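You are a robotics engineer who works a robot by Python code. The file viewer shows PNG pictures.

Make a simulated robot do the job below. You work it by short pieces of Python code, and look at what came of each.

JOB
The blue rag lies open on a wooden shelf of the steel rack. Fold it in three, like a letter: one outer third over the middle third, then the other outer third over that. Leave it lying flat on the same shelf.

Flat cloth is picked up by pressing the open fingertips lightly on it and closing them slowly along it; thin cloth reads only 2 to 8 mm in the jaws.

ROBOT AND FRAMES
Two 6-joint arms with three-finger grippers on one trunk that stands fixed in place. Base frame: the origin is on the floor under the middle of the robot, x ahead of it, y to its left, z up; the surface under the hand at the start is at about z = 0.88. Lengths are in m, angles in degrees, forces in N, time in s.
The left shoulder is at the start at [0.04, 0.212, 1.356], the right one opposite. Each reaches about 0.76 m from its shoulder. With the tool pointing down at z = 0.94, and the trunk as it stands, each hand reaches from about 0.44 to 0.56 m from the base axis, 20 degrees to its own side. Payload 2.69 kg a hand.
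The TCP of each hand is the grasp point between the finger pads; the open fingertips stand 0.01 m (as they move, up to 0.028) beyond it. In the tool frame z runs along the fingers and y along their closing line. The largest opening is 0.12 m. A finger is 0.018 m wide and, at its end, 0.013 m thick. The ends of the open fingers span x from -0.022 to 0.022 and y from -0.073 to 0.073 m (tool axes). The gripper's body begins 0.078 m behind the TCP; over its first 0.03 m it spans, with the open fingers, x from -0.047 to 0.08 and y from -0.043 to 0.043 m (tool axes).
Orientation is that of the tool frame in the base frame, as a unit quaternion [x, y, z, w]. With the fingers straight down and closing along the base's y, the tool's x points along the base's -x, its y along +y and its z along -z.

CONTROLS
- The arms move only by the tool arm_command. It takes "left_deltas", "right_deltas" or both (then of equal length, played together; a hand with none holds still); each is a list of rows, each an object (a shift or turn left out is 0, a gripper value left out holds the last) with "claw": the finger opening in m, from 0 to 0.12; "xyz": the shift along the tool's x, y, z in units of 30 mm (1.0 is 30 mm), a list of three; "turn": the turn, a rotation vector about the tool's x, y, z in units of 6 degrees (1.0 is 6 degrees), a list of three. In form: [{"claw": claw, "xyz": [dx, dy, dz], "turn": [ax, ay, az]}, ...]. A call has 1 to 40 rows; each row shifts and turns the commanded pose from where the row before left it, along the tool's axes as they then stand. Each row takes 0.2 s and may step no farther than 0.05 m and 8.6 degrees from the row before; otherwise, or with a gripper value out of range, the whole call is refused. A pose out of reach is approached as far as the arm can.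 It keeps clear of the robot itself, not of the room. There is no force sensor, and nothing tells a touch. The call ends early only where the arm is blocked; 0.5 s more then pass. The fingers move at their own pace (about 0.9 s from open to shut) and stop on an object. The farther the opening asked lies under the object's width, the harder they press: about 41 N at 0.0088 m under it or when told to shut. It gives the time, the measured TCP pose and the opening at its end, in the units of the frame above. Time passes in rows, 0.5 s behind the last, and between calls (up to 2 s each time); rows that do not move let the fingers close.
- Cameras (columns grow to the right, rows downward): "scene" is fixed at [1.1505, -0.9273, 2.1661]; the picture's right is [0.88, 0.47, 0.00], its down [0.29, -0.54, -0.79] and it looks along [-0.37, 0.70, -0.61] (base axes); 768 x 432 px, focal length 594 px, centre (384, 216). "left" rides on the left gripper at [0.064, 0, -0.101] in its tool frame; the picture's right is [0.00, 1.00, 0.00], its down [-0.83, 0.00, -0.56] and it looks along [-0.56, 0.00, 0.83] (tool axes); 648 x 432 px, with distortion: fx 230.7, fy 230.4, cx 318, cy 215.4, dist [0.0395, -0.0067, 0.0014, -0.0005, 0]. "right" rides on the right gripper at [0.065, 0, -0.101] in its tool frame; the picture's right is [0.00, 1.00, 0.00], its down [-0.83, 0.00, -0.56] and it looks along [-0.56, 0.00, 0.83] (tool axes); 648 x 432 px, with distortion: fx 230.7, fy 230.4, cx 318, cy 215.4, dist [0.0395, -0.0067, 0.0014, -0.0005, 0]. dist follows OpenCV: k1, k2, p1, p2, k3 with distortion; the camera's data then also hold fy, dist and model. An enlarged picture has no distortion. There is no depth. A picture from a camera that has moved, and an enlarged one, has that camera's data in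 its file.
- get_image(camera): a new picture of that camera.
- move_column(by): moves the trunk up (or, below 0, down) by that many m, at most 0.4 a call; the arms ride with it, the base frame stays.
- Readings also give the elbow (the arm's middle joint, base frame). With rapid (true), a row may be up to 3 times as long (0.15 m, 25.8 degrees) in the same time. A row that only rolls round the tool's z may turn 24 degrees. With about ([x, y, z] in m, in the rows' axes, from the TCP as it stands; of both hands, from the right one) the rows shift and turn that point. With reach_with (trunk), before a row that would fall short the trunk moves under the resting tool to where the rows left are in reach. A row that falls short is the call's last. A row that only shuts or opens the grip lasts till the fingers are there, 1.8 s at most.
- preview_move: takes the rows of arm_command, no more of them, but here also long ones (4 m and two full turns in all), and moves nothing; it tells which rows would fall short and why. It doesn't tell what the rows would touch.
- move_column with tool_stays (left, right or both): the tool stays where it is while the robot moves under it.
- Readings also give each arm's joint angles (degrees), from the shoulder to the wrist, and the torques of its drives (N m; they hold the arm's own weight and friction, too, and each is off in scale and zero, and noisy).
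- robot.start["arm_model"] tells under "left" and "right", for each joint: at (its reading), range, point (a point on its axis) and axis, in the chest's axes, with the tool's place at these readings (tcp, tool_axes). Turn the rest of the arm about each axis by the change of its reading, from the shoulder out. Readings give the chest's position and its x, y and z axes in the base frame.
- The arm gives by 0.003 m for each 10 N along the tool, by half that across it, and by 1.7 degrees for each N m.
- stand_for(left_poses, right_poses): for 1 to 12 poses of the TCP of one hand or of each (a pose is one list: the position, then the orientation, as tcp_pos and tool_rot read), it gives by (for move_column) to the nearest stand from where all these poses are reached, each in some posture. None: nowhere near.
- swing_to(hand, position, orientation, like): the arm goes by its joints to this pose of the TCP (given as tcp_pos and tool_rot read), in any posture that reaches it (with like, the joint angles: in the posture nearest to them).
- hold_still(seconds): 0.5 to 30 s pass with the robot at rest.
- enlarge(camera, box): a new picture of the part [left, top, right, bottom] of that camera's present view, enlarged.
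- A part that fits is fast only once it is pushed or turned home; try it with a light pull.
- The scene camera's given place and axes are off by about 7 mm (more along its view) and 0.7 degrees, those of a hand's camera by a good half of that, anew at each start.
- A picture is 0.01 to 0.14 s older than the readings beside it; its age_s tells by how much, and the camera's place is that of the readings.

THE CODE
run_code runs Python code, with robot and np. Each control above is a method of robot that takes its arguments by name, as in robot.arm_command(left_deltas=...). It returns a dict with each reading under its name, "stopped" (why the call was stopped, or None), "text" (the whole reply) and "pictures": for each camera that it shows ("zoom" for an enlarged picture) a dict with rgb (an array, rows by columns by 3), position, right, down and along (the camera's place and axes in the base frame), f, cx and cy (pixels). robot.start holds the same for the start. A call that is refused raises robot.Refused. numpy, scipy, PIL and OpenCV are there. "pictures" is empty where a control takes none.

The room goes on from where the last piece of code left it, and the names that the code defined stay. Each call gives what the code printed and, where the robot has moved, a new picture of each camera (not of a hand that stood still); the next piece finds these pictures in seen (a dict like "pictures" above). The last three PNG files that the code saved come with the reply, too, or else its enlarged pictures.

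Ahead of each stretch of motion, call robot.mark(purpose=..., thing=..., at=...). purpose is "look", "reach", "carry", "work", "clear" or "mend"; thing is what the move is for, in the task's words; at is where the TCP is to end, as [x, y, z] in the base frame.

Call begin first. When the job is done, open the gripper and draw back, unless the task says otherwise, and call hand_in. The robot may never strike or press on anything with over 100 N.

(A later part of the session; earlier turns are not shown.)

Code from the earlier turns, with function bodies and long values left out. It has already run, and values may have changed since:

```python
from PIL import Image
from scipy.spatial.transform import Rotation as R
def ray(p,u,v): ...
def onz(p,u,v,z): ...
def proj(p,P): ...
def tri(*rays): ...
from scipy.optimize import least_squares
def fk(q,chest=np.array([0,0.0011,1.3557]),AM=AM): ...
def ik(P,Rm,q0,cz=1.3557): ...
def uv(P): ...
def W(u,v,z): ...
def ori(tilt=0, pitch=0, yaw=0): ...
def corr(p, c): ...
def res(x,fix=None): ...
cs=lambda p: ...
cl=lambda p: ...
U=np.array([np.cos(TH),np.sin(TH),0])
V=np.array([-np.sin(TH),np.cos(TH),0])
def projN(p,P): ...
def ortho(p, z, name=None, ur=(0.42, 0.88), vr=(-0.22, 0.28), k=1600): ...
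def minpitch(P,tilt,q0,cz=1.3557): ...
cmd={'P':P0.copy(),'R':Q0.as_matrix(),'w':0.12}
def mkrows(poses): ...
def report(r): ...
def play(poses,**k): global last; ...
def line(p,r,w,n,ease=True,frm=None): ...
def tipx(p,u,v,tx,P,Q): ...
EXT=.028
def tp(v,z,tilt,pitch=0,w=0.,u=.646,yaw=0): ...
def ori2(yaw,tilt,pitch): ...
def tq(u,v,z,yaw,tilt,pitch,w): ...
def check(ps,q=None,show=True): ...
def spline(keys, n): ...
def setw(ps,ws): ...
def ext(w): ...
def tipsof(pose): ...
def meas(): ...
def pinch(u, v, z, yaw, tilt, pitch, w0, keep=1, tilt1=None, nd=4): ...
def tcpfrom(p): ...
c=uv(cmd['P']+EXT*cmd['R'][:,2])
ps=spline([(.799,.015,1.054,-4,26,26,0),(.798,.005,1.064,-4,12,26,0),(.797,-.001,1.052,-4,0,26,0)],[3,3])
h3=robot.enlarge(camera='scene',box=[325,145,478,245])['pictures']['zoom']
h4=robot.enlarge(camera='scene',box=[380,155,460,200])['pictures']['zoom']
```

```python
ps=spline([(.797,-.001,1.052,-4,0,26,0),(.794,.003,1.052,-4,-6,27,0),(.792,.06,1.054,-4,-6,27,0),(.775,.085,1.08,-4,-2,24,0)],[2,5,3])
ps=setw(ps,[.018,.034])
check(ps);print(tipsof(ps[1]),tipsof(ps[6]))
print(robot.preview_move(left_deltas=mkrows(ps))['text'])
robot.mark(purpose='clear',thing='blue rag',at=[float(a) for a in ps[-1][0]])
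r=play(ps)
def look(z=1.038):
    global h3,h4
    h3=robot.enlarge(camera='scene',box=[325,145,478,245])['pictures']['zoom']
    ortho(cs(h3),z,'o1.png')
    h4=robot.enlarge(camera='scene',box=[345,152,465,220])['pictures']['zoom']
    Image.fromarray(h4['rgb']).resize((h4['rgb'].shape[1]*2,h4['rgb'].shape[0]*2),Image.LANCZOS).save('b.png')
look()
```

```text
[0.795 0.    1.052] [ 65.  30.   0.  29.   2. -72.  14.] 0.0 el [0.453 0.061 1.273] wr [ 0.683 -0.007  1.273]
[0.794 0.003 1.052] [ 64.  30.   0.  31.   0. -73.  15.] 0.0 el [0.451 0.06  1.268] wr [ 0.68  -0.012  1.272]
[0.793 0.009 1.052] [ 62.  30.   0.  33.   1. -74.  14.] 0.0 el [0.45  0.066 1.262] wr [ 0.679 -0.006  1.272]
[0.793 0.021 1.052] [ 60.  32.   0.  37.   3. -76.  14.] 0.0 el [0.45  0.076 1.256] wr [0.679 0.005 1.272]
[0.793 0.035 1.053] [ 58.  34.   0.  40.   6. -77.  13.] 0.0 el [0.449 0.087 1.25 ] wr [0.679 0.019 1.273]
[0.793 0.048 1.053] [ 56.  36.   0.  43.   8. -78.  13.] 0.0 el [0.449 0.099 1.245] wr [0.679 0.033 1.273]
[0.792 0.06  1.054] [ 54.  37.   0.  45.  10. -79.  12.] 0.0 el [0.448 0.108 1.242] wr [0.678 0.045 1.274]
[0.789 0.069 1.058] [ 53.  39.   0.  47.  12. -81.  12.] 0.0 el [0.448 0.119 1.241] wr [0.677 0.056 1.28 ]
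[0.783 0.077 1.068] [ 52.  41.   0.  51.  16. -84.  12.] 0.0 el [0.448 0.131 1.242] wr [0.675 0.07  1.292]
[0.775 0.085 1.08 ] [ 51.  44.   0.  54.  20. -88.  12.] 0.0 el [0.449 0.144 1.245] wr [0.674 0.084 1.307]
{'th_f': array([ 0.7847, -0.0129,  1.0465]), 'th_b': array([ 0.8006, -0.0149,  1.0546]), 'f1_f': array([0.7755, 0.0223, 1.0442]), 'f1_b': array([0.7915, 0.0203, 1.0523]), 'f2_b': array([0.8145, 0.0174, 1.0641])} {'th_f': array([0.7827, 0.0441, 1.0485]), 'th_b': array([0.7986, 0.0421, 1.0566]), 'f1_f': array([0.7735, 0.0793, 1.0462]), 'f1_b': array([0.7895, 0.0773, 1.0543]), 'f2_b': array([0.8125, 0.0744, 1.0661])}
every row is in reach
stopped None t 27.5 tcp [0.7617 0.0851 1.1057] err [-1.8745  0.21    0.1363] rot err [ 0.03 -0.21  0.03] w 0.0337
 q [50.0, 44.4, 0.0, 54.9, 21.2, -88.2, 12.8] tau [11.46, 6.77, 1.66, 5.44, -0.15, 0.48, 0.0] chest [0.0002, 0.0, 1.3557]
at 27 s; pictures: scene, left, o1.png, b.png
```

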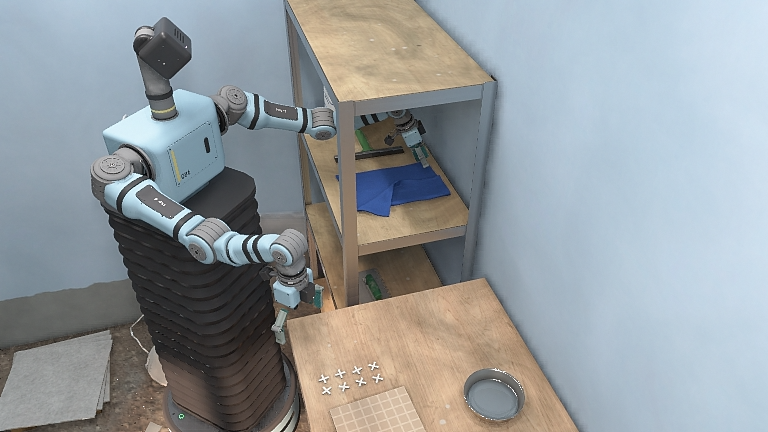

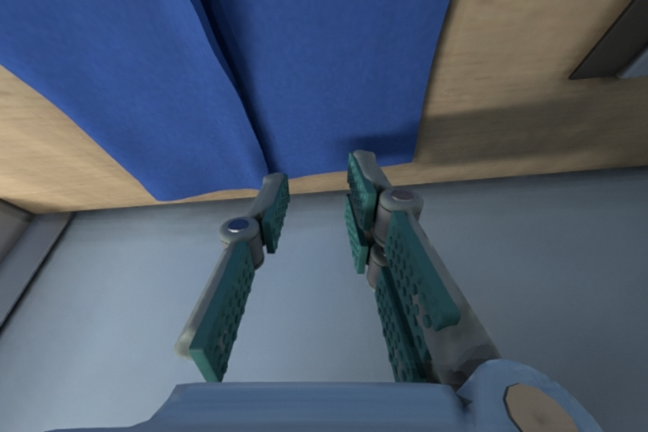

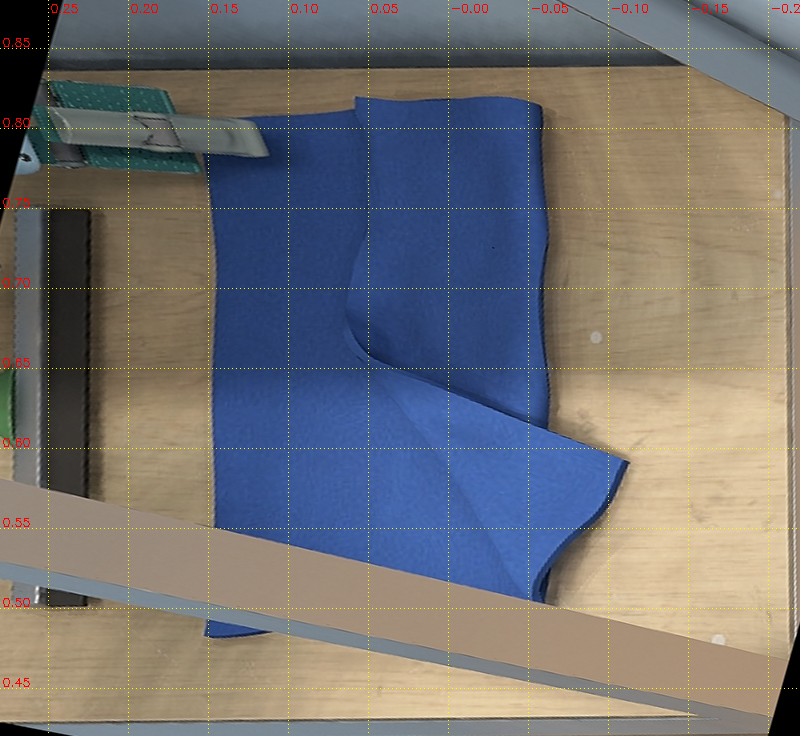

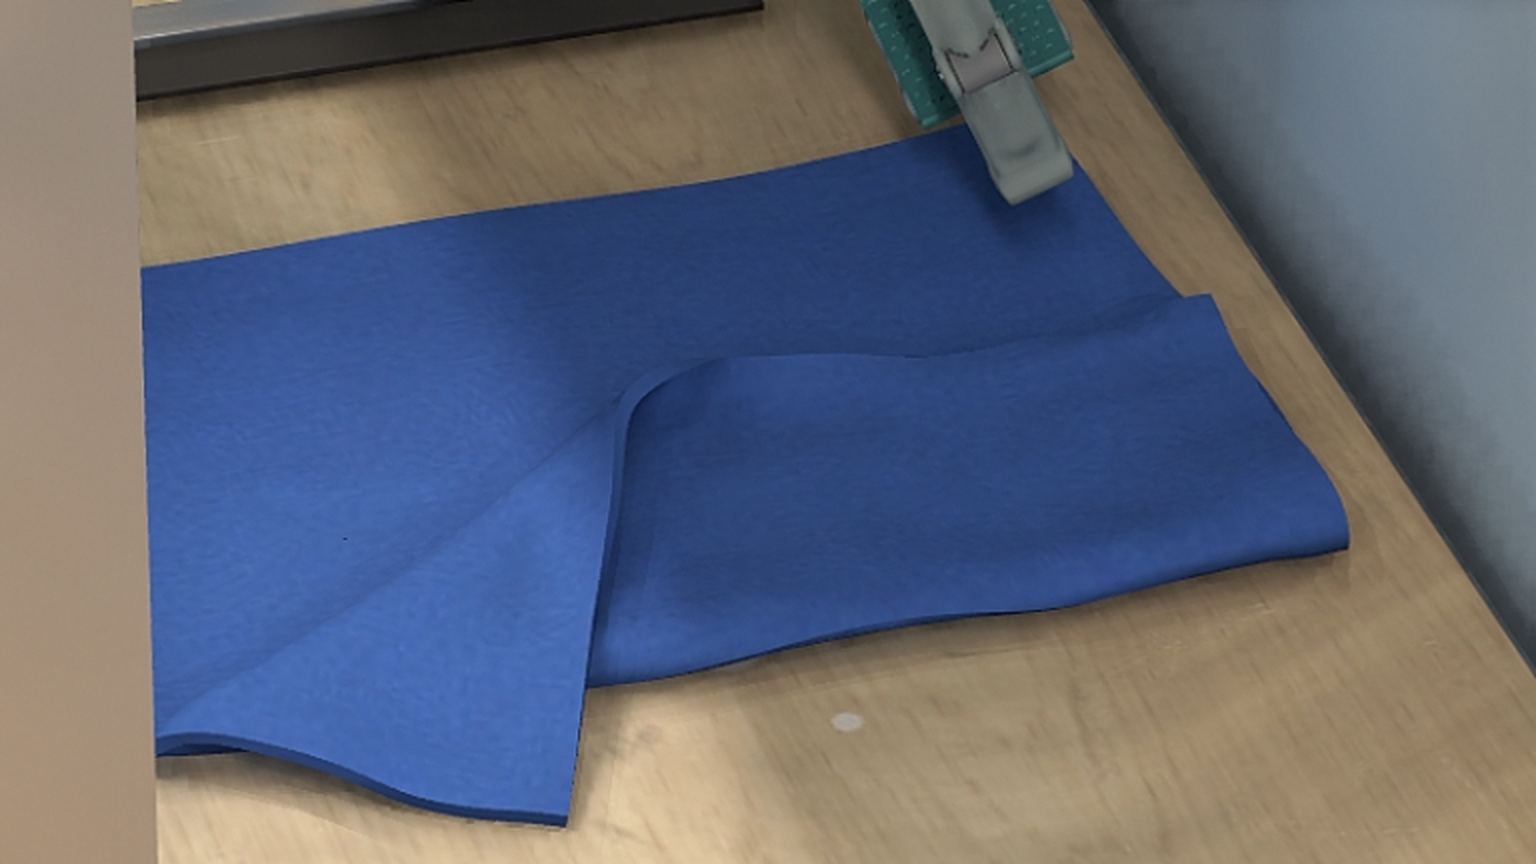

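```python
q=last['left_joint angles']
def scan(u,v,z,yaw,tilt):
    for pt in range(0,61,2):
        p,r,w=tq(u,v,z,yaw,tilt,pt,0)
        qq,e,pp=ik(p,r,q)
        if e<.02 and qq[3]>20 and qq[5]>-114.5:
            print((u,v,z,yaw,tilt),pt,qq.round(0),'el',uv(pp[3]).round(3),'wr',uv(pp[5]).round(3));return
    print((u,v,z,yaw,tilt),None)
for a in [(.58,-.09,1.035,0,0),(.57,-.07,1.07,0,0),(.57,-.07,1.07,0,15),(.54,-.04,1.095,0,0),(.54,-.04,1.095,0,20),(.54,-.04,1.095,0,35),(.5,.01,1.08,0,30),(.5,.01,1.08,0,45),(.5,.015,1.05,0,0),(.5,.015,1.05,0,20),(.5,.015,1.05,0,35),(.5,.015,1.05,0,45),(.5,.06,1.05,0,0),(.5,.06,1.05,0,30),(.5,.14,1.035,0,0),(.55,.13,1.035,0,0),(.58,.13,1.035,0,0),(.6,.13,1.035,0,0),(.5,-.03,1.055,0,0),(.5,-.08,1.055,0,0),(.79,.135,1.035,0,0),(.74,.13,1.035,0,0),(.8,-.03,1.06,0,0),(.8,-.08,1.06,0,0)]:scan(*a)
print([uv(onz(cs(h4),a/2,b/2,1.035)) for a,b in [(567,818),(430,805),(587,680)]])
```

```text
(0.58, -0.09, 1.035, 0, 0) 24 [  31.   12.    0.  101.   -5. -114.   37.] el [0.341 0.05  1.123] wr [ 0.479 -0.09   1.262]
(0.57, -0.07, 1.07, 0, 0) 36 [  24.    9.    0.  118.  -16. -113.   32.] el [0.312 0.059 1.102] wr [ 0.424 -0.07   1.271]
(0.57, -0.07, 1.07, 0, 15) 8 [  32.   34.    0.  101.   42. -114.   55.] el [0.403 0.137 1.167] wr [ 0.535 -0.006  1.308]
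(0.54, -0.04, 1.095, 0, 0) 44 [  16.    6.    0.  134.  -26. -113.   26.] el [0.274 0.072 1.083] wr [ 0.367 -0.04   1.274]
(0.54, -0.04, 1.095, 0, 20) 0 [  28.   49.    0.  104.   67. -109.   63.] el [0.413 0.203 1.198] wr [0.54  0.045 1.328]
(0.54, -0.04, 1.095, 0, 35) 0 [  8.  69.   0. 106.  89. -73.  59.] el [0.398 0.291 1.253] wr [0.54  0.102 1.299]
(0.5, 0.01, 1.08, 0, 30) None
(0.5, 0.01, 1.08, 0, 45) None
(0.5, 0.015, 1.05, 0, 0) 40 [  -0.   17.    0.  143.  -13. -114.   41.] el [0.256 0.169 1.076] wr [0.34  0.015 1.24 ]
(0.5, 0.015, 1.05, 0, 20) 0 [ -6.  77.   0. 116.  83. -72.  69.] el [0.392 0.315 1.289] wr [0.5   0.1   1.283]
(0.5, 0.015, 1.05, 0, 35) 52 [-34.  39.   0. 144. -16. -65. 100.] el [0.232 0.331 1.153] wr [0.304 0.103 1.175]
(0.5, 0.015, 1.05, 0, 45) 42 [-57.  83.   0. 141. -30. -57. 162.] el [0.37  0.343 1.313] wr [0.334 0.146 1.181]
(0.5, 0.06, 1.05, 0, 0) 4 [  11.   58.    0.  120.   62. -114.   70.] el [0.39  0.262 1.207] wr [0.483 0.06  1.298]
(0.5, 0.06, 1.05, 0, 30) 58 [-44.  43.   0. 144. -29. -65. 108.] el [0.227 0.357 1.182] wr [0.289 0.126 1.164]
(0.5, 0.14, 1.035, 0, 0) 60 [-49.  47.   0. 144. -31. -80.  90.] el [0.234 0.371 1.204] wr [0.285 0.14  1.159]
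(0.55, 0.13, 1.035, 0, 0) 0 [ -4.  78.   0. 102.  78. -89.  56.] el [0.395 0.313 1.293] wr [0.55  0.13  1.283]
(0.58, 0.13, 1.035, 0, 0) 0 [  10.   67.    0.   93.   67. -101.   47.] el [0.399 0.285 1.248] wr [0.58  0.13  1.283]
(0.6, 0.13, 1.035, 0, 0) 0 [  17.   62.    0.   86.   61. -105.   40.] el [0.406 0.263 1.233] wr [0.6   0.13  1.283]
(0.5, -0.03, 1.055, 0, 0) 38 [   8.    3.    0.  137.  -25. -114.   28.] el [0.24  0.087 1.071] wr [ 0.347 -0.03   1.251]
(0.5, -0.08, 1.055, 0, 0) 34 [  17.   -6.    0.  127.  -32. -114.   24.] el [0.235 0.025 1.085] wr [ 0.361 -0.08   1.261]
(0.79, 0.135, 1.035, 0, 0) 22 [ 56.  46.   0.  31.  21. -74.   6.] el [0.457 0.148 1.267] wr [0.697 0.135 1.265]
(0.74, 0.13, 1.035, 0, 0) 8 [ 66.  45.   0.  20.  16. -84.   3.] el [0.466 0.133 1.297] wr [0.705 0.13  1.281]
(0.8, -0.03, 1.06, 0, 0) 30 [ 65.  28.   0.  30.   1. -69.  22.] el [0.449 0.049 1.271] wr [ 0.676 -0.03   1.275]
(0.8, -0.08, 1.06, 0, 0) 34 [ 69.  21.   0.  21.  -8. -61.  28.] el [0.441 0.016 1.285] wr [ 0.661 -0.08   1.266]
[array([ 0.5938, -0.1071,  1.035 ]), array([ 0.5633, -0.0932,  1.035 ]), array([ 0.6142, -0.0557,  1.035 ])]
at 27 s; pictures: none, as the robot has not moved
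```

```python
SH=np.array([0.0397,0.2119+.0011,0.])
def fmap(u,v,z,cz=1.3557,tilts=range(-20,41,5),pitches=range(-20,31,5),seed=[40,45,0,70,50,-100,35]):
    print((u,v,z),cz,'rows pitch, cols tilt',list(tilts))
    for pt in pitches:
        row=''
        for t in tilts:
            p,r,w=tq(u,v,z,0,t,pt,0)
            qq,e,pp=ik(p,r,seed,cz)
            row+=('%4d/%-3d'%(qq[5],qq[1]) if e<.02 and qq[5]>-115 else '    .   ')
        print('%4d'%pt,row)
fmap(.575,-.09,1.035,tilts=range(-10,21,5),pitches=range(-10,21,5))
fmap(.575,-.09,1.035,1.37,tilts=range(-10,21,5),pitches=range(-10,21,5))
fmap(.54,-.04,1.095,tilts=range(0,41,5),pitches=range(-15,16,10))
fmap(.5,.015,1.05,tilts=range(-5,31,5),pitches=range(-15,16,5))
fmap(.5,.06,1.05,tilts=range(-10,26,5),pitches=range(-15,16,5))
```

```text
(0.575, -0.09, 1.035) 1.3557 rows pitch, cols tilt [-10, -5, 0, 5, 10, 15, 20]
 -10     .       .       .       .       .   -114/29 -110/32 
  -5     .       .       .       .       .   -112/29 -108/32 
   0     .       .       .       .       .   -111/29 -106/33 
   5     .       .       .       .   -114/25 -110/29 -104/33 
  10     .       .       .       .   -113/24 -108/28 -102/33 
  15     .       .       .       .   -112/23 -107/27 -100/32 
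  20     .       .       .   -114/17 -110/21 -105/25  -99/30 
(0.575, -0.09, 1.035) 1.37 rows pitch, cols tilt [-10, -5, 0, 5, 10, 15, 20]
 -10     .       .       .       .   -114/25 -111/28 -108/31 
  -5     .       .       .       .   -114/25 -110/29 -106/32 
   0     .       .       .       .   -113/25 -109/29 -104/32 
   5     .       .       .       .   -112/25 -107/28 -102/32 
  10     .       .       .       .   -111/24 -106/28 -100/32 
  15     .       .       .   -113/18 -109/22 -104/27  -98/31 
  20     .       .   -113/13 -111/16 -108/21 -103/25  -96/29 
(0.54, -0.04, 1.095) 1.3557 rows pitch, cols tilt [0, 5, 10, 15, 20, 25, 30, 35, 40]
 -15     .       .       .       .       .   -113/47 -106/50  -99/54  -93/57 
  -5     .       .       .       .   -112/47 -103/52  -93/57  -82/63  -71/68 
   5     .       .       .       .   -106/50  -93/57  -79/65  -61/74     .   
  15     .       .       .   -114/43 -102/51  -87/60  -69/71     .       .   
(0.5, 0.015, 1.05) 1.3557 rows pitch, cols tilt [-5, 0, 5, 10, 15, 20, 25, 30]
 -15     .       .       .       .   -110/53 -100/59  -90/64  -80/69 
 -10     .       .       .   -114/50 -104/57  -92/64  -79/71  -63/81 
  -5     .       .       .   -110/53  -98/60  -82/69  -60/83     .   
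   0     .       .       .   -107/55  -92/64  -71/77     .       .   
   5     .       .       .   -104/56  -86/67     .       .       .   
  10     .       .       .   -102/57  -82/70     .       .       .   
  15     .       .       .   -102/56  -81/70     .       .       .   
(0.5, 0.06, 1.05) 1.3557 rows pitch, cols tilt [-10, -5, 0, 5, 10, 15, 20, 25]
 -15     .       .       .       .   -108/61  -96/68  -83/76     .   
 -10     .       .       .   -112/58  -99/66  -83/77     .       .   
  -5     .       .       .   -106/62  -89/73     .       .       .   
   0     .       .       .   -100/66  -70/87     .       .       .   
   5     .       .   -113/57  -94/70     .       .       .       .   
  10     .       .   -110/59  -89/74     .       .       .       .   
  15     .       .   -109/59  -85/77     .       .       .       .
at 27 s; pictures: none, as the robot has not moved
```

```python
def tb(u,v,z,yaw,tilt,pitch,w):
    r=ori(tilt,pitch,yaw);return (W(u,v,z)-EXT*r[:,2],r,w)
def tobase(r):
    f=least_squares(lambda a:R.from_matrix(ori(a[1],a[2],a[0]).T@r).as_rotvec(),[np.degrees(np.arctan2(-(r[:,1]@U),r[:,1]@V)),0,0]);return f.x
def here():return (*uv(cmd['P']+EXT*cmd['R'][:,2]),*tobase(cmd['R']),cmd['w'])
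def splb(keys,n):
    from scipy.interpolate import PchipInterpolator
    t=np.r_[0,np.cumsum(n)];f=PchipInterpolator(t,np.array(keys,float))
    return [tb(*f(i)) for i in range(1,t[-1]+1)]
for yaw,t,p in [(80,-9,-13),(85,-9,-14),(80,-10,-15),(75,-9,-15)]:
    g=tq(.583,-.089,1.033,yaw,t,p,.04);print(yaw,t,p,tobase(g[1]).round(1),tipsof(g));check([g],[40,30,0,80,30,-110,130])
```

```text
80 -9 -13 [ 82.1  11.5 -10.9] {'th_f': array([ 0.6014, -0.101 ,  1.0326]), 'th_b': array([ 0.6038, -0.0836,  1.0286]), 'f1_f': array([ 0.5607, -0.1067,  1.0417]), 'f1_b': array([ 0.5632, -0.0893,  1.0377]), 'f2_b': array([ 0.5666, -0.0642,  1.032 ])}
[ 0.583 -0.089  1.033] [  50.   27.    0.   60.   35. -115.  118.] 0.0 el [0.425 0.068 1.208] wr [ 0.63  -0.041  1.272]
85 -9 -14 [87.3 13.4 -9.9] {'th_f': array([ 0.6024, -0.0993,  1.0327]), 'th_b': array([ 0.6032, -0.0818,  1.0284]), 'f1_f': array([ 0.5624, -0.1084,  1.0421]), 'f1_b': array([ 0.5633, -0.091 ,  1.0378]), 'f2_b': array([ 0.5645, -0.0658,  1.0316])}
[ 0.583 -0.089  1.033] [  47.   28.    0.   63.   38. -114.  124.] 0.0 el [0.424 0.078 1.202] wr [ 0.626 -0.032  1.271]
80 -10 -15 [ 82.7  13.4 -12.1] {'th_f': array([ 0.6014, -0.1009,  1.0325]), 'th_b': array([ 0.6037, -0.0836,  1.0279]), 'f1_f': array([ 0.561 , -0.1065,  1.0428]), 'f1_b': array([ 0.5633, -0.0892,  1.0382]), 'f2_b': array([ 0.5665, -0.0643,  1.0316])}
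[ 0.583 -0.089  1.033] [  50.   28.    0.   58.   38. -114.  118.] 0.0 el [0.427 0.073 1.21 ] wr [ 0.635 -0.033  1.269]
75 -9 -15 [ 77.5  12.5 -12.3] {'th_f': array([ 0.6003, -0.1024,  1.0329]), 'th_b': array([ 0.6041, -0.0855,  1.0283]), 'f1_f': array([ 0.5594, -0.1045,  1.0425]), 'f1_b': array([ 0.5632, -0.0875,  1.0379]), 'f2_b': array([ 0.5687, -0.063 ,  1.0312])}
[ 0.583 -0.089  1.033] [  50.   27.    0.   57.   37. -114.  112.] 0.0 el [0.428 0.069 1.212] wr [ 0.636 -0.037  1.27 ]
at 27 s; pictures: none, as the robot has not moved
```

```python
gh=tq(.5825,-.0965,1.055,80,-11,-16,.04);b=tobase(gh[1]);print(b,here())
go=splb([here(),(.70,.01,1.09,30,14,8,0),(.615,-.07,1.082,68,18,-8,0),(.5825,-.0965,1.055,*b,0)],[5,4,3])
go=setw(go,[.04])
check(go)
sv=dict(cmd);cmd['P'],cmd['R'],cmd['w']=gh
down,clo=pinch(.5825,-.0965,1.033,80,-10,-15,.04,keep=.5,tilt1=-14)
cmd.update(sv)
check([down[-1],clo[-1]],[50,27,0,57,37,-114,118])
for p in [down[-1],clo[3],clo[5]]:print(tipsof(p))
print(robot.preview_move(left_deltas=mkrows(go+down+clo))['text'])
```

```text
[ 83.2086  14.2475 -13.2085] (np.float64(0.775), np.float64(0.08500000000000006), np.float64(1.08), np.float64(-4.3792208271839), np.float64(-0.21538472172745637), np.float64(24.077367018100112), 0.034)
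[0.763 0.072 1.084] [ 51.  45.   0.  55.  25. -91.  20.] 0.0 el [0.45  0.146 1.247] wr [0.673 0.086 1.315]
[0.749 0.058 1.087] [ 52.  45.   0.  56.  29. -94.  28.] 0.0 el [0.45  0.147 1.248] wr [0.672 0.086 1.321]
[0.734 0.043 1.089] [ 52.  45.   0.  57.  33. -97.  36.] 0.0 el [0.45  0.146 1.248] wr [0.67  0.084 1.325]
[0.717 0.027 1.09 ] [  52.   44.    0.   58.   36. -100.   46.] 0.0 el [0.45  0.143 1.248] wr [0.668 0.078 1.328]
[0.7  0.01 1.09] [  52.   43.    0.   58.   38. -103.   55.] 0.0 el [0.45  0.138 1.246] wr [0.665 0.069 1.329]
[ 0.679 -0.01   1.089] [  53.   41.    0.   59.   40. -106.   67.] 0.0 el [0.449 0.129 1.244] wr [0.662 0.056 1.328]
[ 0.656 -0.033  1.088] [  53.   39.    0.   60.   42. -110.   80.] 0.0 el [0.448 0.118 1.24 ] wr [0.658 0.039 1.326]
[ 0.633 -0.054  1.085] [  53.   36.    0.   60.   43. -112.   92.] 0.0 el [0.445 0.106 1.236] wr [0.654 0.021 1.321]
[ 0.615 -0.07   1.082] [  53.   34.    0.   60.   44. -114.  102.] 0.0 el [0.443 0.096 1.232] wr [0.65  0.006 1.316]
[ 0.602 -0.081  1.076] [  53.   32.    0.   60.   43. -115.  109.] 0.06 el [0.44  0.087 1.228] wr [ 0.646 -0.007  1.309]
[ 0.591 -0.091  1.067] [  53.   30.    0.   58.   42. -115.  115.] 0.3 el [0.436 0.077 1.225] wr [ 0.644 -0.021  1.298]
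[ 0.582 -0.097  1.055] [  53.   28.    0.   56.   39. -115.  118.] 0.36 el [0.433 0.066 1.223] wr [ 0.641 -0.036  1.287]
[ 0.582 -0.097  1.033] [  51.   27.    0.   57.   37. -113.  118.] 0.0 el [0.427 0.066 1.212] wr [ 0.635 -0.04   1.269]
[ 0.575 -0.095  1.033] [  53.   27.    0.   52.   37. -115.  117.] 0.0 el [0.43  0.061 1.22 ] wr [ 0.643 -0.042  1.266]
{'th_f': array([ 0.6009, -0.1084,  1.0325]), 'th_b': array([ 0.6032, -0.0911,  1.0279]), 'f1_f': array([ 0.5605, -0.114 ,  1.0428]), 'f1_b': array([ 0.5628, -0.0967,  1.0382]), 'f2_b': array([ 0.566 , -0.0718,  1.0316])}
{'th_f': array([ 0.5862, -0.106 ,  1.0332]), 'th_b': array([ 0.5882, -0.0887,  1.0286]), 'f1_f': array([ 0.5655, -0.1151,  1.0407]), 'f1_b': array([ 0.5675, -0.0978,  1.0361]), 'f2_b': array([ 0.5705, -0.0728,  1.0296])}
{'th_f': array([ 0.579 , -0.1047,  1.0342]), 'th_b': array([ 0.5809, -0.0874,  1.0297]), 'f1_f': array([ 0.568 , -0.1155,  1.0398]), 'f1_b': array([ 0.5699, -0.0982,  1.0353]), 'f2_b': array([ 0.5727, -0.0732,  1.0287])}
left hand would fall short: row 10, 11, 12, 13 (row 10: joint 5 at its end (1 is at the shoulder); short by 0.007 m and 3.0 degrees; another posture of the arm reaches the last pose; with reach_with the robot looks for a place from which the rows are in reach)
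at 27 s; pictures: scene
```

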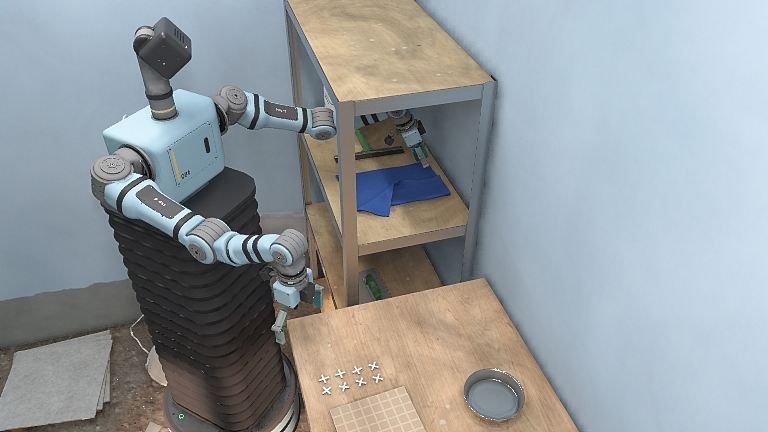

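```python
gh=tq(.5825,-.0965,1.056,80,-10,-20,.04);b=tobase(gh[1]);print(b)
go=splb([here(),(.70,.01,1.088,30,16,8,0),(.615,-.07,1.08,68,21,-7,0),(.5825,-.0965,1.056,*b,0)],[5,4,3])
go=setw(go,[.04])
sv=dict(cmd);cmd['P'],cmd['R'],cmd['w']=gh
down,clo=pinch(.5825,-.0965,1.033,80,-10,-16,.04,keep=.5,tilt1=-13)
cmd.update(sv)
check(go[-4:]+[down[-1],clo[-1]],[50,27,0,57,37,-114,118])
t=robot.preview_move(left_deltas=mkrows(go+down+clo))['text'];print(t)
if t.startswith('every'):
    robot.mark(purpose='reach',thing='blue rag',at=[float(a) for a in down[-1][0]])
    r=play(go)
    h1=robot.enlarge(camera='left',box=[200,100,440,260])['pictures']['zoom']
    h3=robot.enlarge(camera='scene',box=[345,170,443,235])['pictures']['zoom']
```

```text
[ 83.8392  18.4359 -12.7142]
[ 0.615 -0.07   1.08 ] [  50.   36.    0.   64.   49. -112.  104.] 0.0 el [0.44  0.11  1.224] wr [0.645 0.018 1.31 ]
[ 0.602 -0.081  1.075] [  50.   34.    0.   63.   49. -113.  111.] 0.0 el [0.438 0.101 1.221] wr [0.642 0.005 1.304]
[ 0.591 -0.091  1.066] [  50.   32.    0.   62.   47. -114.  117.] 0.0 el [0.435 0.092 1.217] wr [ 0.639 -0.008  1.295]
[ 0.582 -0.097  1.056] [  50.   30.    0.   61.   45. -114.  121.] 0.0 el [0.432 0.082 1.214] wr [ 0.637 -0.02   1.286]
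[ 0.582 -0.097  1.033] [  50.   27.    0.   58.   38. -113.  118.] 0.0 el [0.427 0.07  1.21 ] wr [ 0.635 -0.036  1.268]
[ 0.575 -0.095  1.033] [  51.   27.    0.   55.   39. -114.  118.] 0.0 el [0.429 0.067 1.214] wr [ 0.639 -0.037  1.266]
every row is in reach
Traceback (most recent call last):
  File "code37", line 11, in <module>
    r=play(go)
  File "code13", line 17, in play
    last=robot.arm_command(left_deltas=rows,**k)
Refused: row 1 steps farther than a row can; nothing moved
at 27 s; pictures: scene
```

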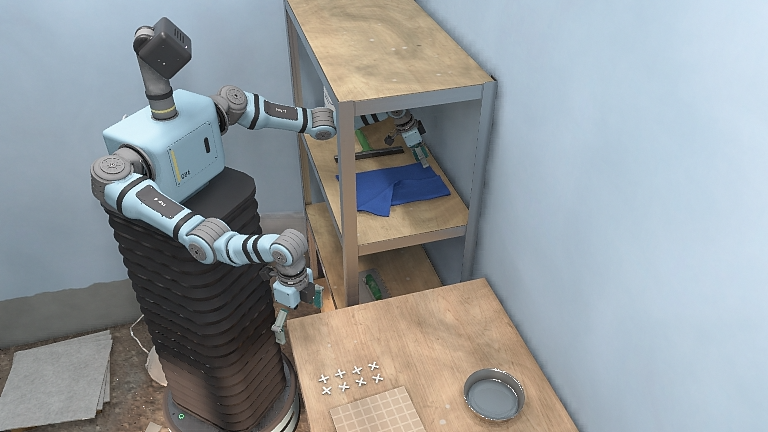

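```python
def maxstep(ps):
    rw=mkrows(ps);return max(np.linalg.norm(a['xyz'])*.03 for a in rw),max(np.linalg.norm(a['turn'])*6 for a in rw)
go=setw(splb([here(),(.70,.01,1.088,30,16,8,0),(.615,-.07,1.08,68,21,-7,0),(.5825,-.0965,1.056,*b,0)],[6,6,3]),[.04])
print(maxstep(go))
r=play(go)
h1=robot.enlarge(camera='left',box=[200,100,440,260])['pictures']['zoom']
h3=robot.enlarge(camera='scene',box=[345,170,443,235])['pictures']['zoom']
```

```text
(np.float64(0.019459460264426957), np.float64(8.076464701060527))
stopped None t 31.0 tcp [ 0.5879 -0.0871  1.0836] err [-0.7268  0.7813  1.6883] rot err [-0.26 -0.15  0.18] w 0.0396
 q [50.2, 30.4, 0.0, 60.7, 45.0, -114.5, 120.3] tau [12.39, 5.19, 1.51, 5.25, 0.69, -0.01, -0.06] chest [0.0001, 0.001, 1.3561]
at 31 s; pictures: scene, left, 086_zoom.png, 087_zoom.png
```

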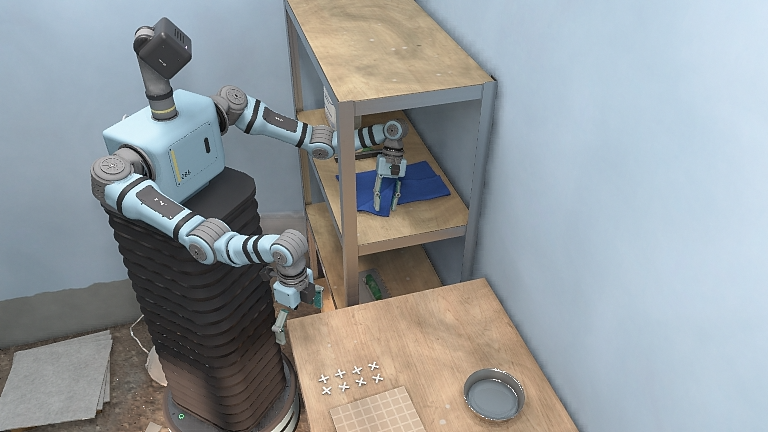

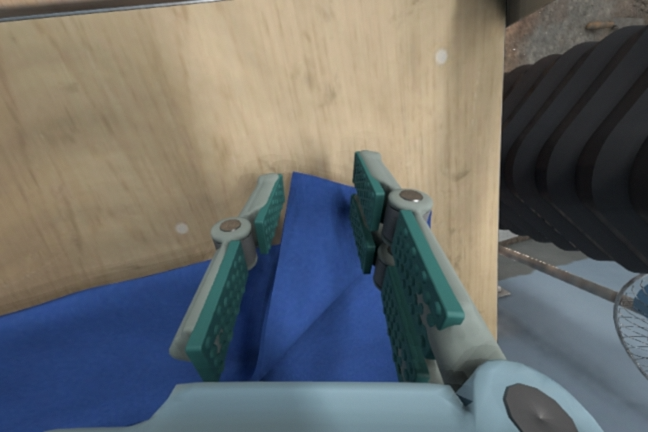

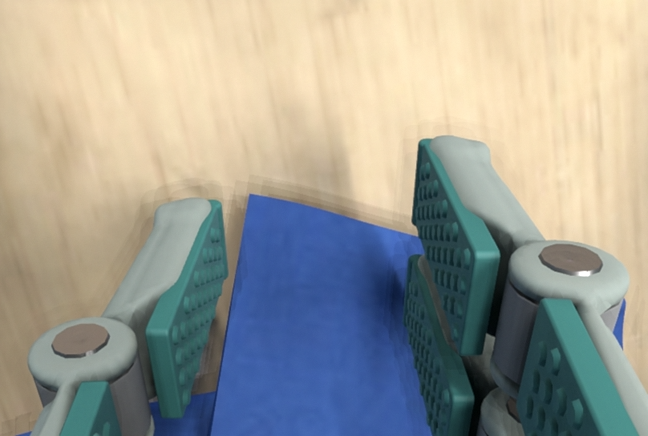

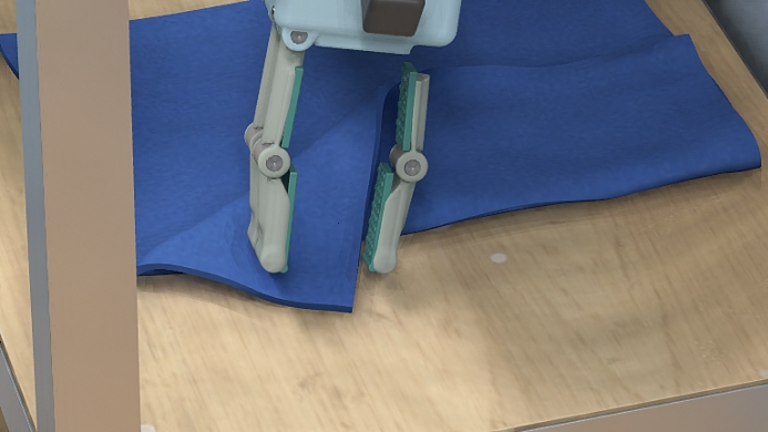

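```python
P,e=tri(ray(cl(h1),249,194),ray(cs(h3),353,307));print('corner',uv(P),e)
for a in [(236,270),(222,350),(216,393),(340,213),(415,236)]:print(uv(onz(cl(h1),*a,1.035)),uv(onz(cl(h1),*a,1.043)))
print('fold',uv(onz(cl(h1),200,394,1.038)))
print(tipsof(down[-1]))
```

```text
corner [ 0.594  -0.1062  1.0351] [np.float64(0.0006247752666276), np.float64(0.0006247752666274206)]
[ 0.6004 -0.0884  1.035 ] [ 0.6004 -0.0898  1.043 ]
[ 0.6082 -0.0688  1.035 ] [ 0.6079 -0.0712  1.043 ]
[ 0.6123 -0.0578  1.035 ] [ 0.6117 -0.0608  1.043 ]
[ 0.572  -0.0971  1.035 ] [ 0.5735 -0.0981  1.043 ]
[ 0.5535 -0.0874  1.035 ] [ 0.556  -0.0889  1.043 ]
fold [ 0.616  -0.0596  1.038 ]
{'th_f': array([ 0.601 , -0.1083,  1.0327]), 'th_b': array([ 0.6031, -0.0911,  1.0278]), 'f1_f': array([ 0.5606, -0.1139,  1.0432]), 'f1_b': array([ 0.5628, -0.0967,  1.0383]), 'f2_b': array([ 0.5659, -0.0719,  1.0312])}
at 31 s; pictures: none, as the robot has not moved
```

```python
down,clo=pinch(.583,-.0965,1.0325,80,-10,-16,.04,keep=.5,tilt1=-13)
r=play(down+clo)
h1=robot.enlarge(camera='left',box=[200,100,440,260])['pictures']['zoom']
h3=robot.enlarge(camera='scene',box=[345,170,443,235])['pictures']['zoom']
```

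```text
stopped None t 33.7 tcp [ 0.5806 -0.0862  1.0638] err [-1.8542  2.3806  5.0745] rot err [ 0.01 -0.15  0.13] w 0.0043
 q [51.2, 27.6, 0.0, 55.6, 39.1, -115.0, 117.9] tau [9.22, 2.13, 1.24, 3.11, 0.11, -0.2, -0.08] chest [-0.0018, -0.0006, 1.3554]
at 34 s; pictures: scene, left, 090_zoom.png, 091_zoom.png
```

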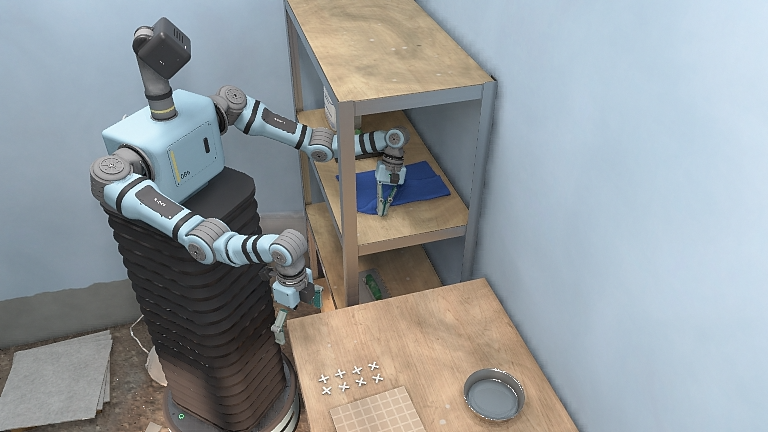

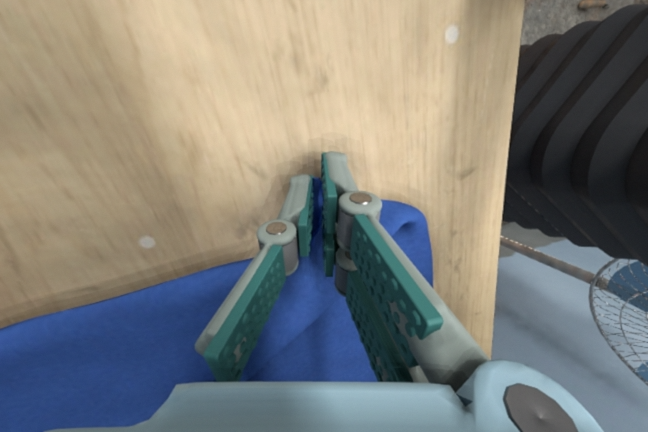

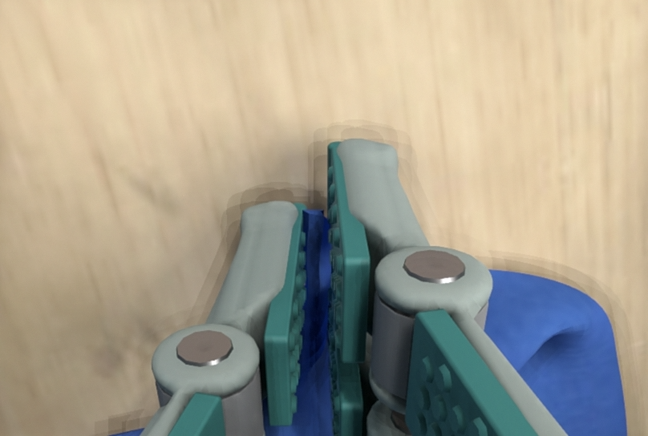

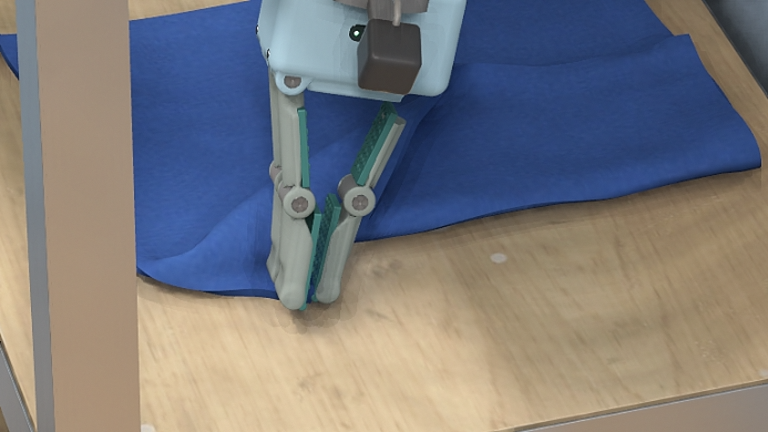

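```python
ps=setw(splb([here(),(.570,-.085,1.066,70,22,-12,0),(.545,-.05,1.094,45,26,-8,0),(.513,-.008,1.082,16,23,-7,0),(.499,.012,1.050,0,19,-7,0)],[3,4,4,4]),[0.])
check(ps);print(maxstep(ps),tipsof((ps[-1][0],ps[-1][1],.005)))
t=robot.preview_move(left_deltas=mkrows(ps))['text'];print(t)
if t.startswith('every') and maxstep(ps)[1]<8.5:
    robot.mark(purpose='work',thing='blue rag',at=[float(a) for a in ps[-1][0]])
    r=play(ps);look()
```

```text
[ 0.574 -0.093  1.045] [  49.   30.    0.   61.   45. -115.  116.] 0.0 el [0.429 0.083 1.209] wr [ 0.635 -0.022  1.275]
[ 0.572 -0.09   1.056] [  46.   32.    0.   67.   51. -114.  115.] 0.0 el [0.428 0.099 1.204] wr [ 0.629 -0.007  1.284]
[ 0.57  -0.085  1.066] [  44.   35.    0.   72.   55. -114.  112.] 0.0 el [0.427 0.115 1.201] wr [0.622 0.006 1.291]
[ 0.566 -0.079  1.075] [  41.   38.    0.   77.   60. -113.  110.] 0.0 el [0.426 0.132 1.199] wr [0.613 0.018 1.299]
[ 0.56  -0.07   1.084] [  38.   41.    0.   83.   65. -112.  107.] 0.0 el [0.424 0.153 1.198] wr [0.602 0.033 1.307]
[ 0.552 -0.06   1.091] [  34.   45.    0.   88.   70. -109.  104.] 0.0 el [0.422 0.176 1.2  ] wr [0.59  0.046 1.313]
[ 0.545 -0.05   1.094] [  31.   49.    0.   92.   74. -107.  100.] 0.0 el [0.418 0.197 1.203] wr [0.58  0.058 1.315]
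[ 0.537 -0.039  1.093] [  27.   52.    0.   96.   78. -104.   95.] 0.0 el [0.415 0.216 1.208] wr [0.57  0.067 1.315]
[ 0.528 -0.028  1.09 ] [  23.   56.    0.  100.   81. -101.   89.] 0.0 el [0.41  0.237 1.215] wr [0.56  0.076 1.314]
[ 0.519 -0.017  1.086] [ 18.  60.   0. 103.  83. -97.  82.] 0.0 el [0.406 0.255 1.224] wr [0.55  0.083 1.312]
[ 0.513 -0.008  1.082] [ 15.  63.   0. 105.  85. -95.  77.] 0.0 el [0.403 0.268 1.232] wr [0.543 0.088 1.309]
[ 0.508 -0.001  1.077] [ 12.  64.   0. 106.  86. -93.  73.] 0.0 el [0.4   0.276 1.238] wr [0.539 0.091 1.305]
[0.504 0.004 1.069] [ 10.  66.   0. 107.  86. -91.  68.] 0.0 el [0.398 0.282 1.241] wr [0.534 0.093 1.299]
[0.501 0.009 1.06 ] [  8.  66.   0. 108.  85. -90.  65.] 0.0 el [0.395 0.285 1.24 ] wr [0.531 0.094 1.292]
[0.499 0.012 1.05 ] [  7.  65.   0. 108.  83. -91.  62.] 0.0 el [0.393 0.284 1.234] wr [0.529 0.092 1.283]
(np.float64(0.014870549063000067), np.float64(7.881811780840825)) {'th_f': array([0.4901, 0.0101, 1.0521]), 'th_b': array([0.508 , 0.0094, 1.05  ]), 'f1_f': array([0.4772, 0.0153, 1.052 ]), 'f1_b': array([0.4951, 0.0146, 1.0499]), 'f2_b': array([0.5209, 0.0136, 1.0469])}
every row is in reach
stopped None t 37.0 tcp [0.5012 0.023  1.0761] err [-1.1752  1.9065 -0.1772] rot err [-0.03  0.   -0.15] w 0.0034
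 q [5.9, 65.8, 0.0, 108.2, 83.8, -89.7, 61.9] tau [6.66, 9.23, 0.91, 2.52, 0.44, 0.12, -0.03] chest [0.0003, -0.0007, 1.3555]
at 37 s; pictures: scene, left, o1.png, b.png
```

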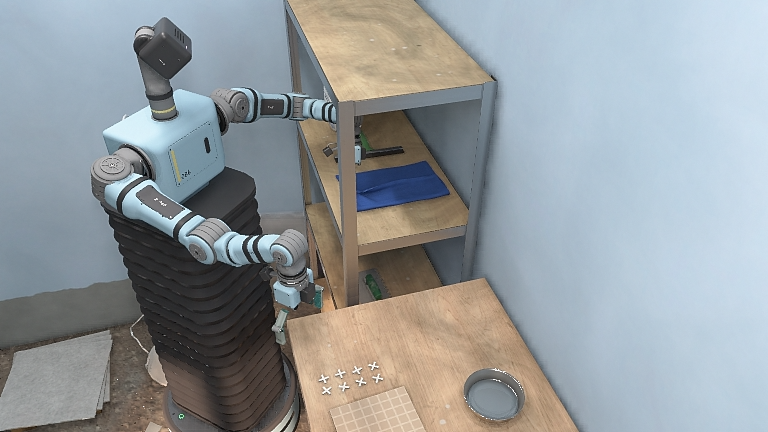

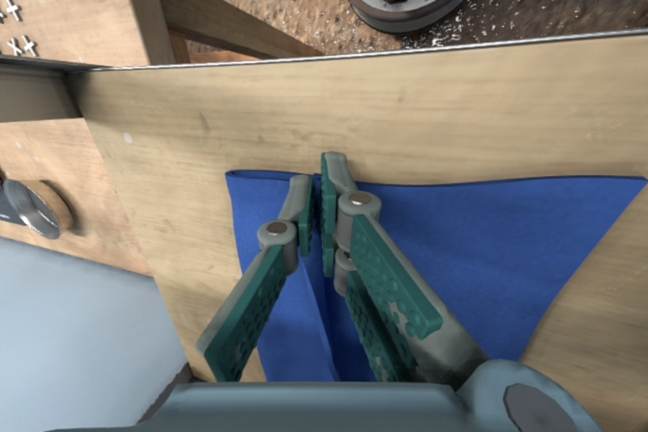

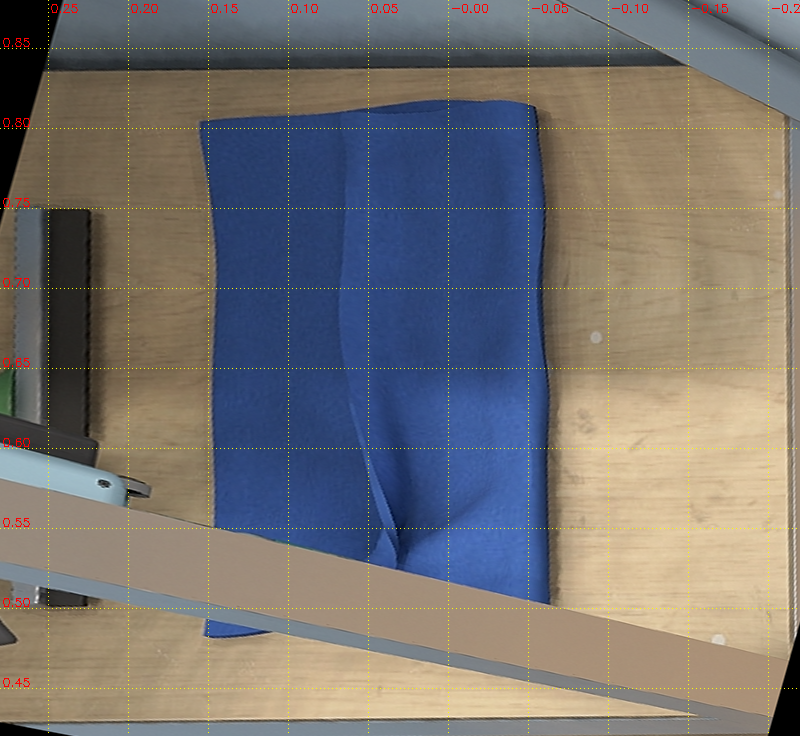

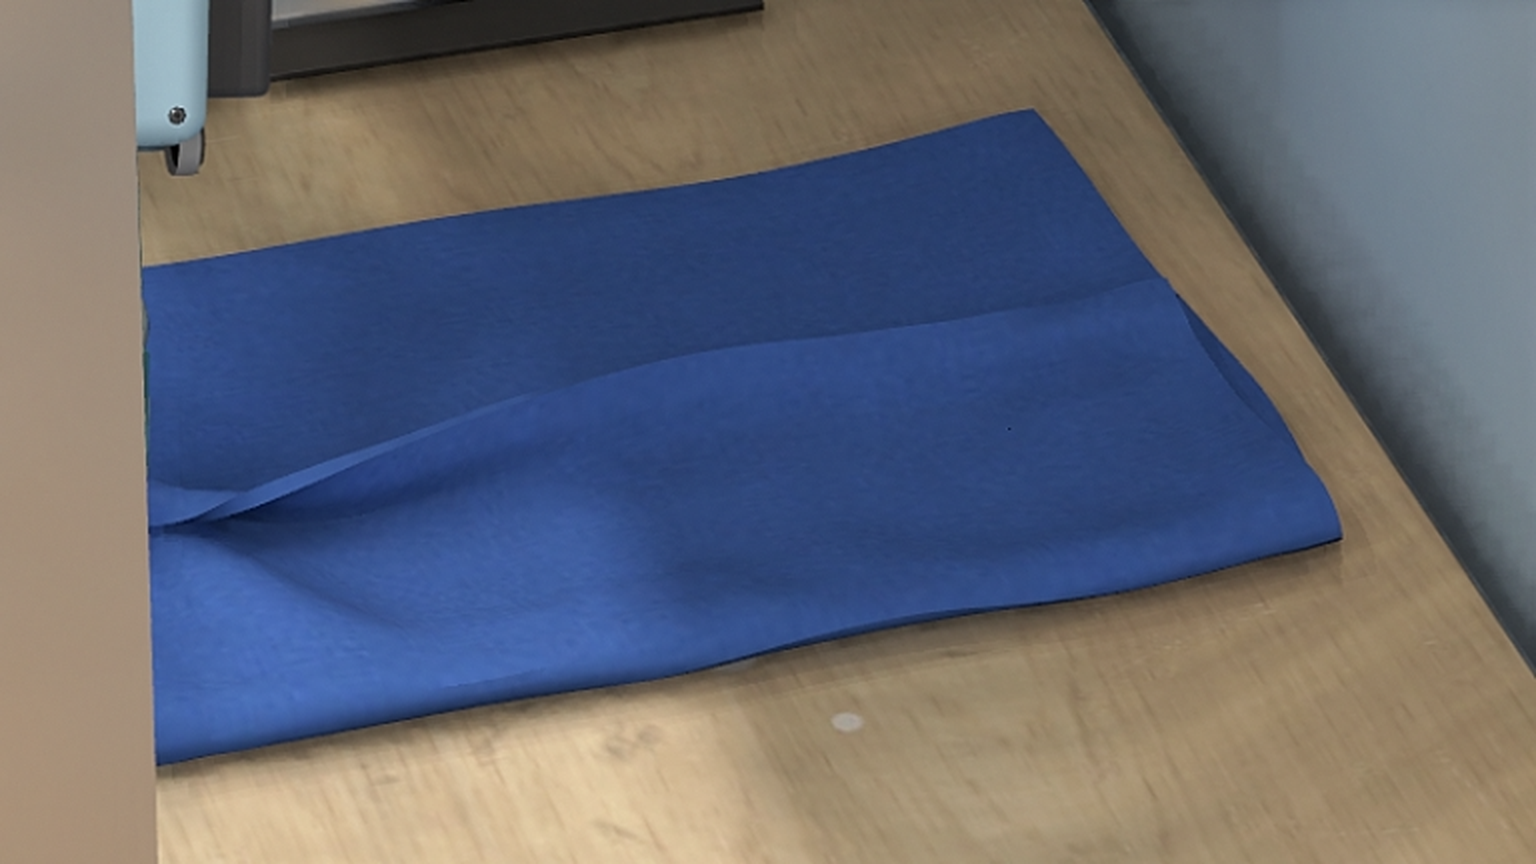

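```python
hh=robot.enlarge(camera='left',box=[180,100,648,412])['pictures']['zoom']
ortho(cl(hh),1.036,'o2.png')
h1=robot.enlarge(camera='left',box=[210,140,390,260])['pictures']['zoom']
Image.fromarray(h1['rgb']).save('b.png')
print('FF',uv(onz(cl(seen['left']),647,179,1.035)))
```

```text
FF [0.4836 0.1538 1.035 ]
at 37 s; pictures: o2.png, b.png
```

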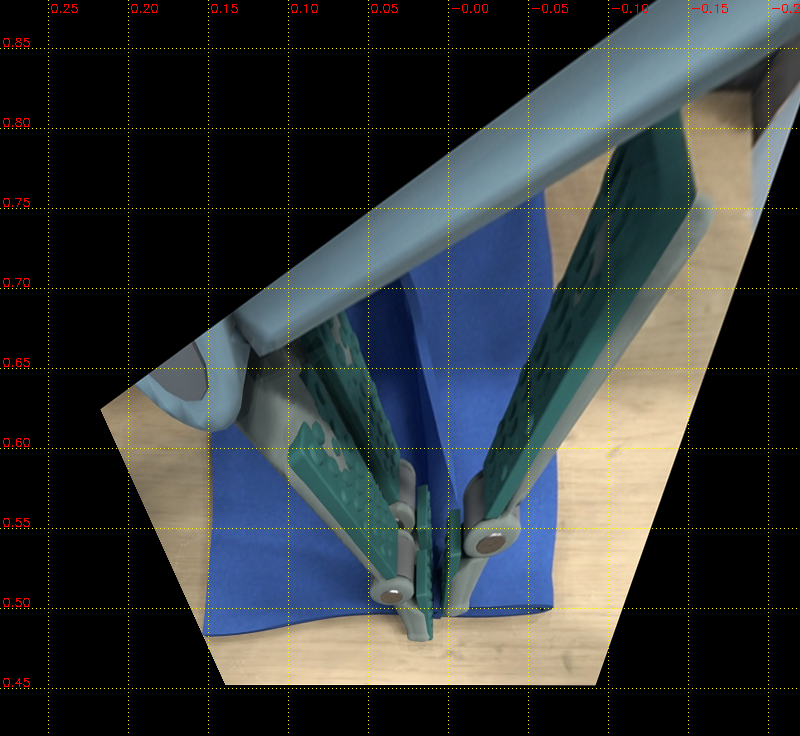

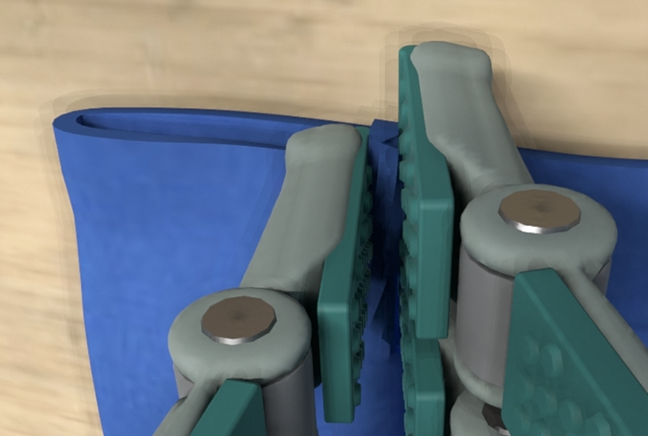

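```python
ps=setw(splb([here(),(.502,.016,1.049,0,13,-6,0),(.508,.066,1.048,0,7,-3,0),(.53,.10,1.075,0,3,0,0)],[2,4,3]),[.016,.028])
check(ps);print(tipsof(ps[1]),tipsof(ps[5]))
t=robot.preview_move(left_deltas=mkrows(ps))['text'];print(t)
if t.startswith('every') and maxstep(ps)[1]<8.5:
    robot.mark(purpose='clear',thing='blue rag',at=[float(a) for a in ps[-1][0]])
    r=play(ps);look(1.04)
    ortho(cl(seen['left']),1.04,'o2.png')
```

```text
[0.5   0.013 1.049] [  18.   51.    0.  110.   67. -113.   65.] 0.0 el [0.396 0.23  1.189] wr [0.518 0.051 1.294]
[0.502 0.016 1.049] [  14.   57.    0.  108.   74. -104.   64.] 0.0 el [0.396 0.255 1.208] wr [0.528 0.072 1.29 ]
[0.503 0.023 1.049] [  13.   59.    0.  108.   75. -103.   64.] 0.0 el [0.396 0.262 1.214] wr [0.528 0.076 1.29 ]
[0.504 0.037 1.048] [  10.   62.    0.  109.   76. -101.   64.] 0.0 el [0.395 0.273 1.225] wr [0.526 0.083 1.292]
[0.506 0.052 1.048] [  7.  66.   0. 110.  77. -99.  64.] 0.0 el [0.395 0.286 1.24 ] wr [0.523 0.09  1.293]
[0.508 0.066 1.048] [  4.  70.   0. 111.  78. -96.  65.] 0.0 el [0.394 0.297 1.257] wr [0.521 0.096 1.294]
[0.513 0.078 1.052] [  2.  74.   0. 111.  80. -93.  65.] 0.0 el [0.395 0.305 1.276] wr [0.522 0.102 1.299]
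[0.52  0.089 1.062] [ -0.  79.   0. 111.  82. -90.  65.] 0.0 el [0.398 0.311 1.299] wr [0.525 0.107 1.31 ]
[0.53  0.1   1.075] [ -3.  85.   0. 110.  86. -86.  64.] 0.0 el [0.4   0.315 1.33 ] wr [0.53  0.113 1.323]
{'th_f': array([0.4931, 0.0026, 1.0532]), 'th_b': array([0.511 , 0.0022, 1.0514]), 'f1_f': array([0.4801, 0.0302, 1.0482]), 'f1_b': array([0.498 , 0.0298, 1.0464]), 'f2_b': array([0.5239, 0.0292, 1.0438])} {'th_f': array([0.499 , 0.0522, 1.0503]), 'th_b': array([0.517 , 0.0521, 1.0494]), 'f1_f': array([0.486 , 0.0801, 1.0476]), 'f1_b': array([0.504 , 0.0799, 1.0467]), 'f2_b': array([0.53  , 0.0798, 1.0453])}
every row is in reach
at 37 s; pictures: scene
```

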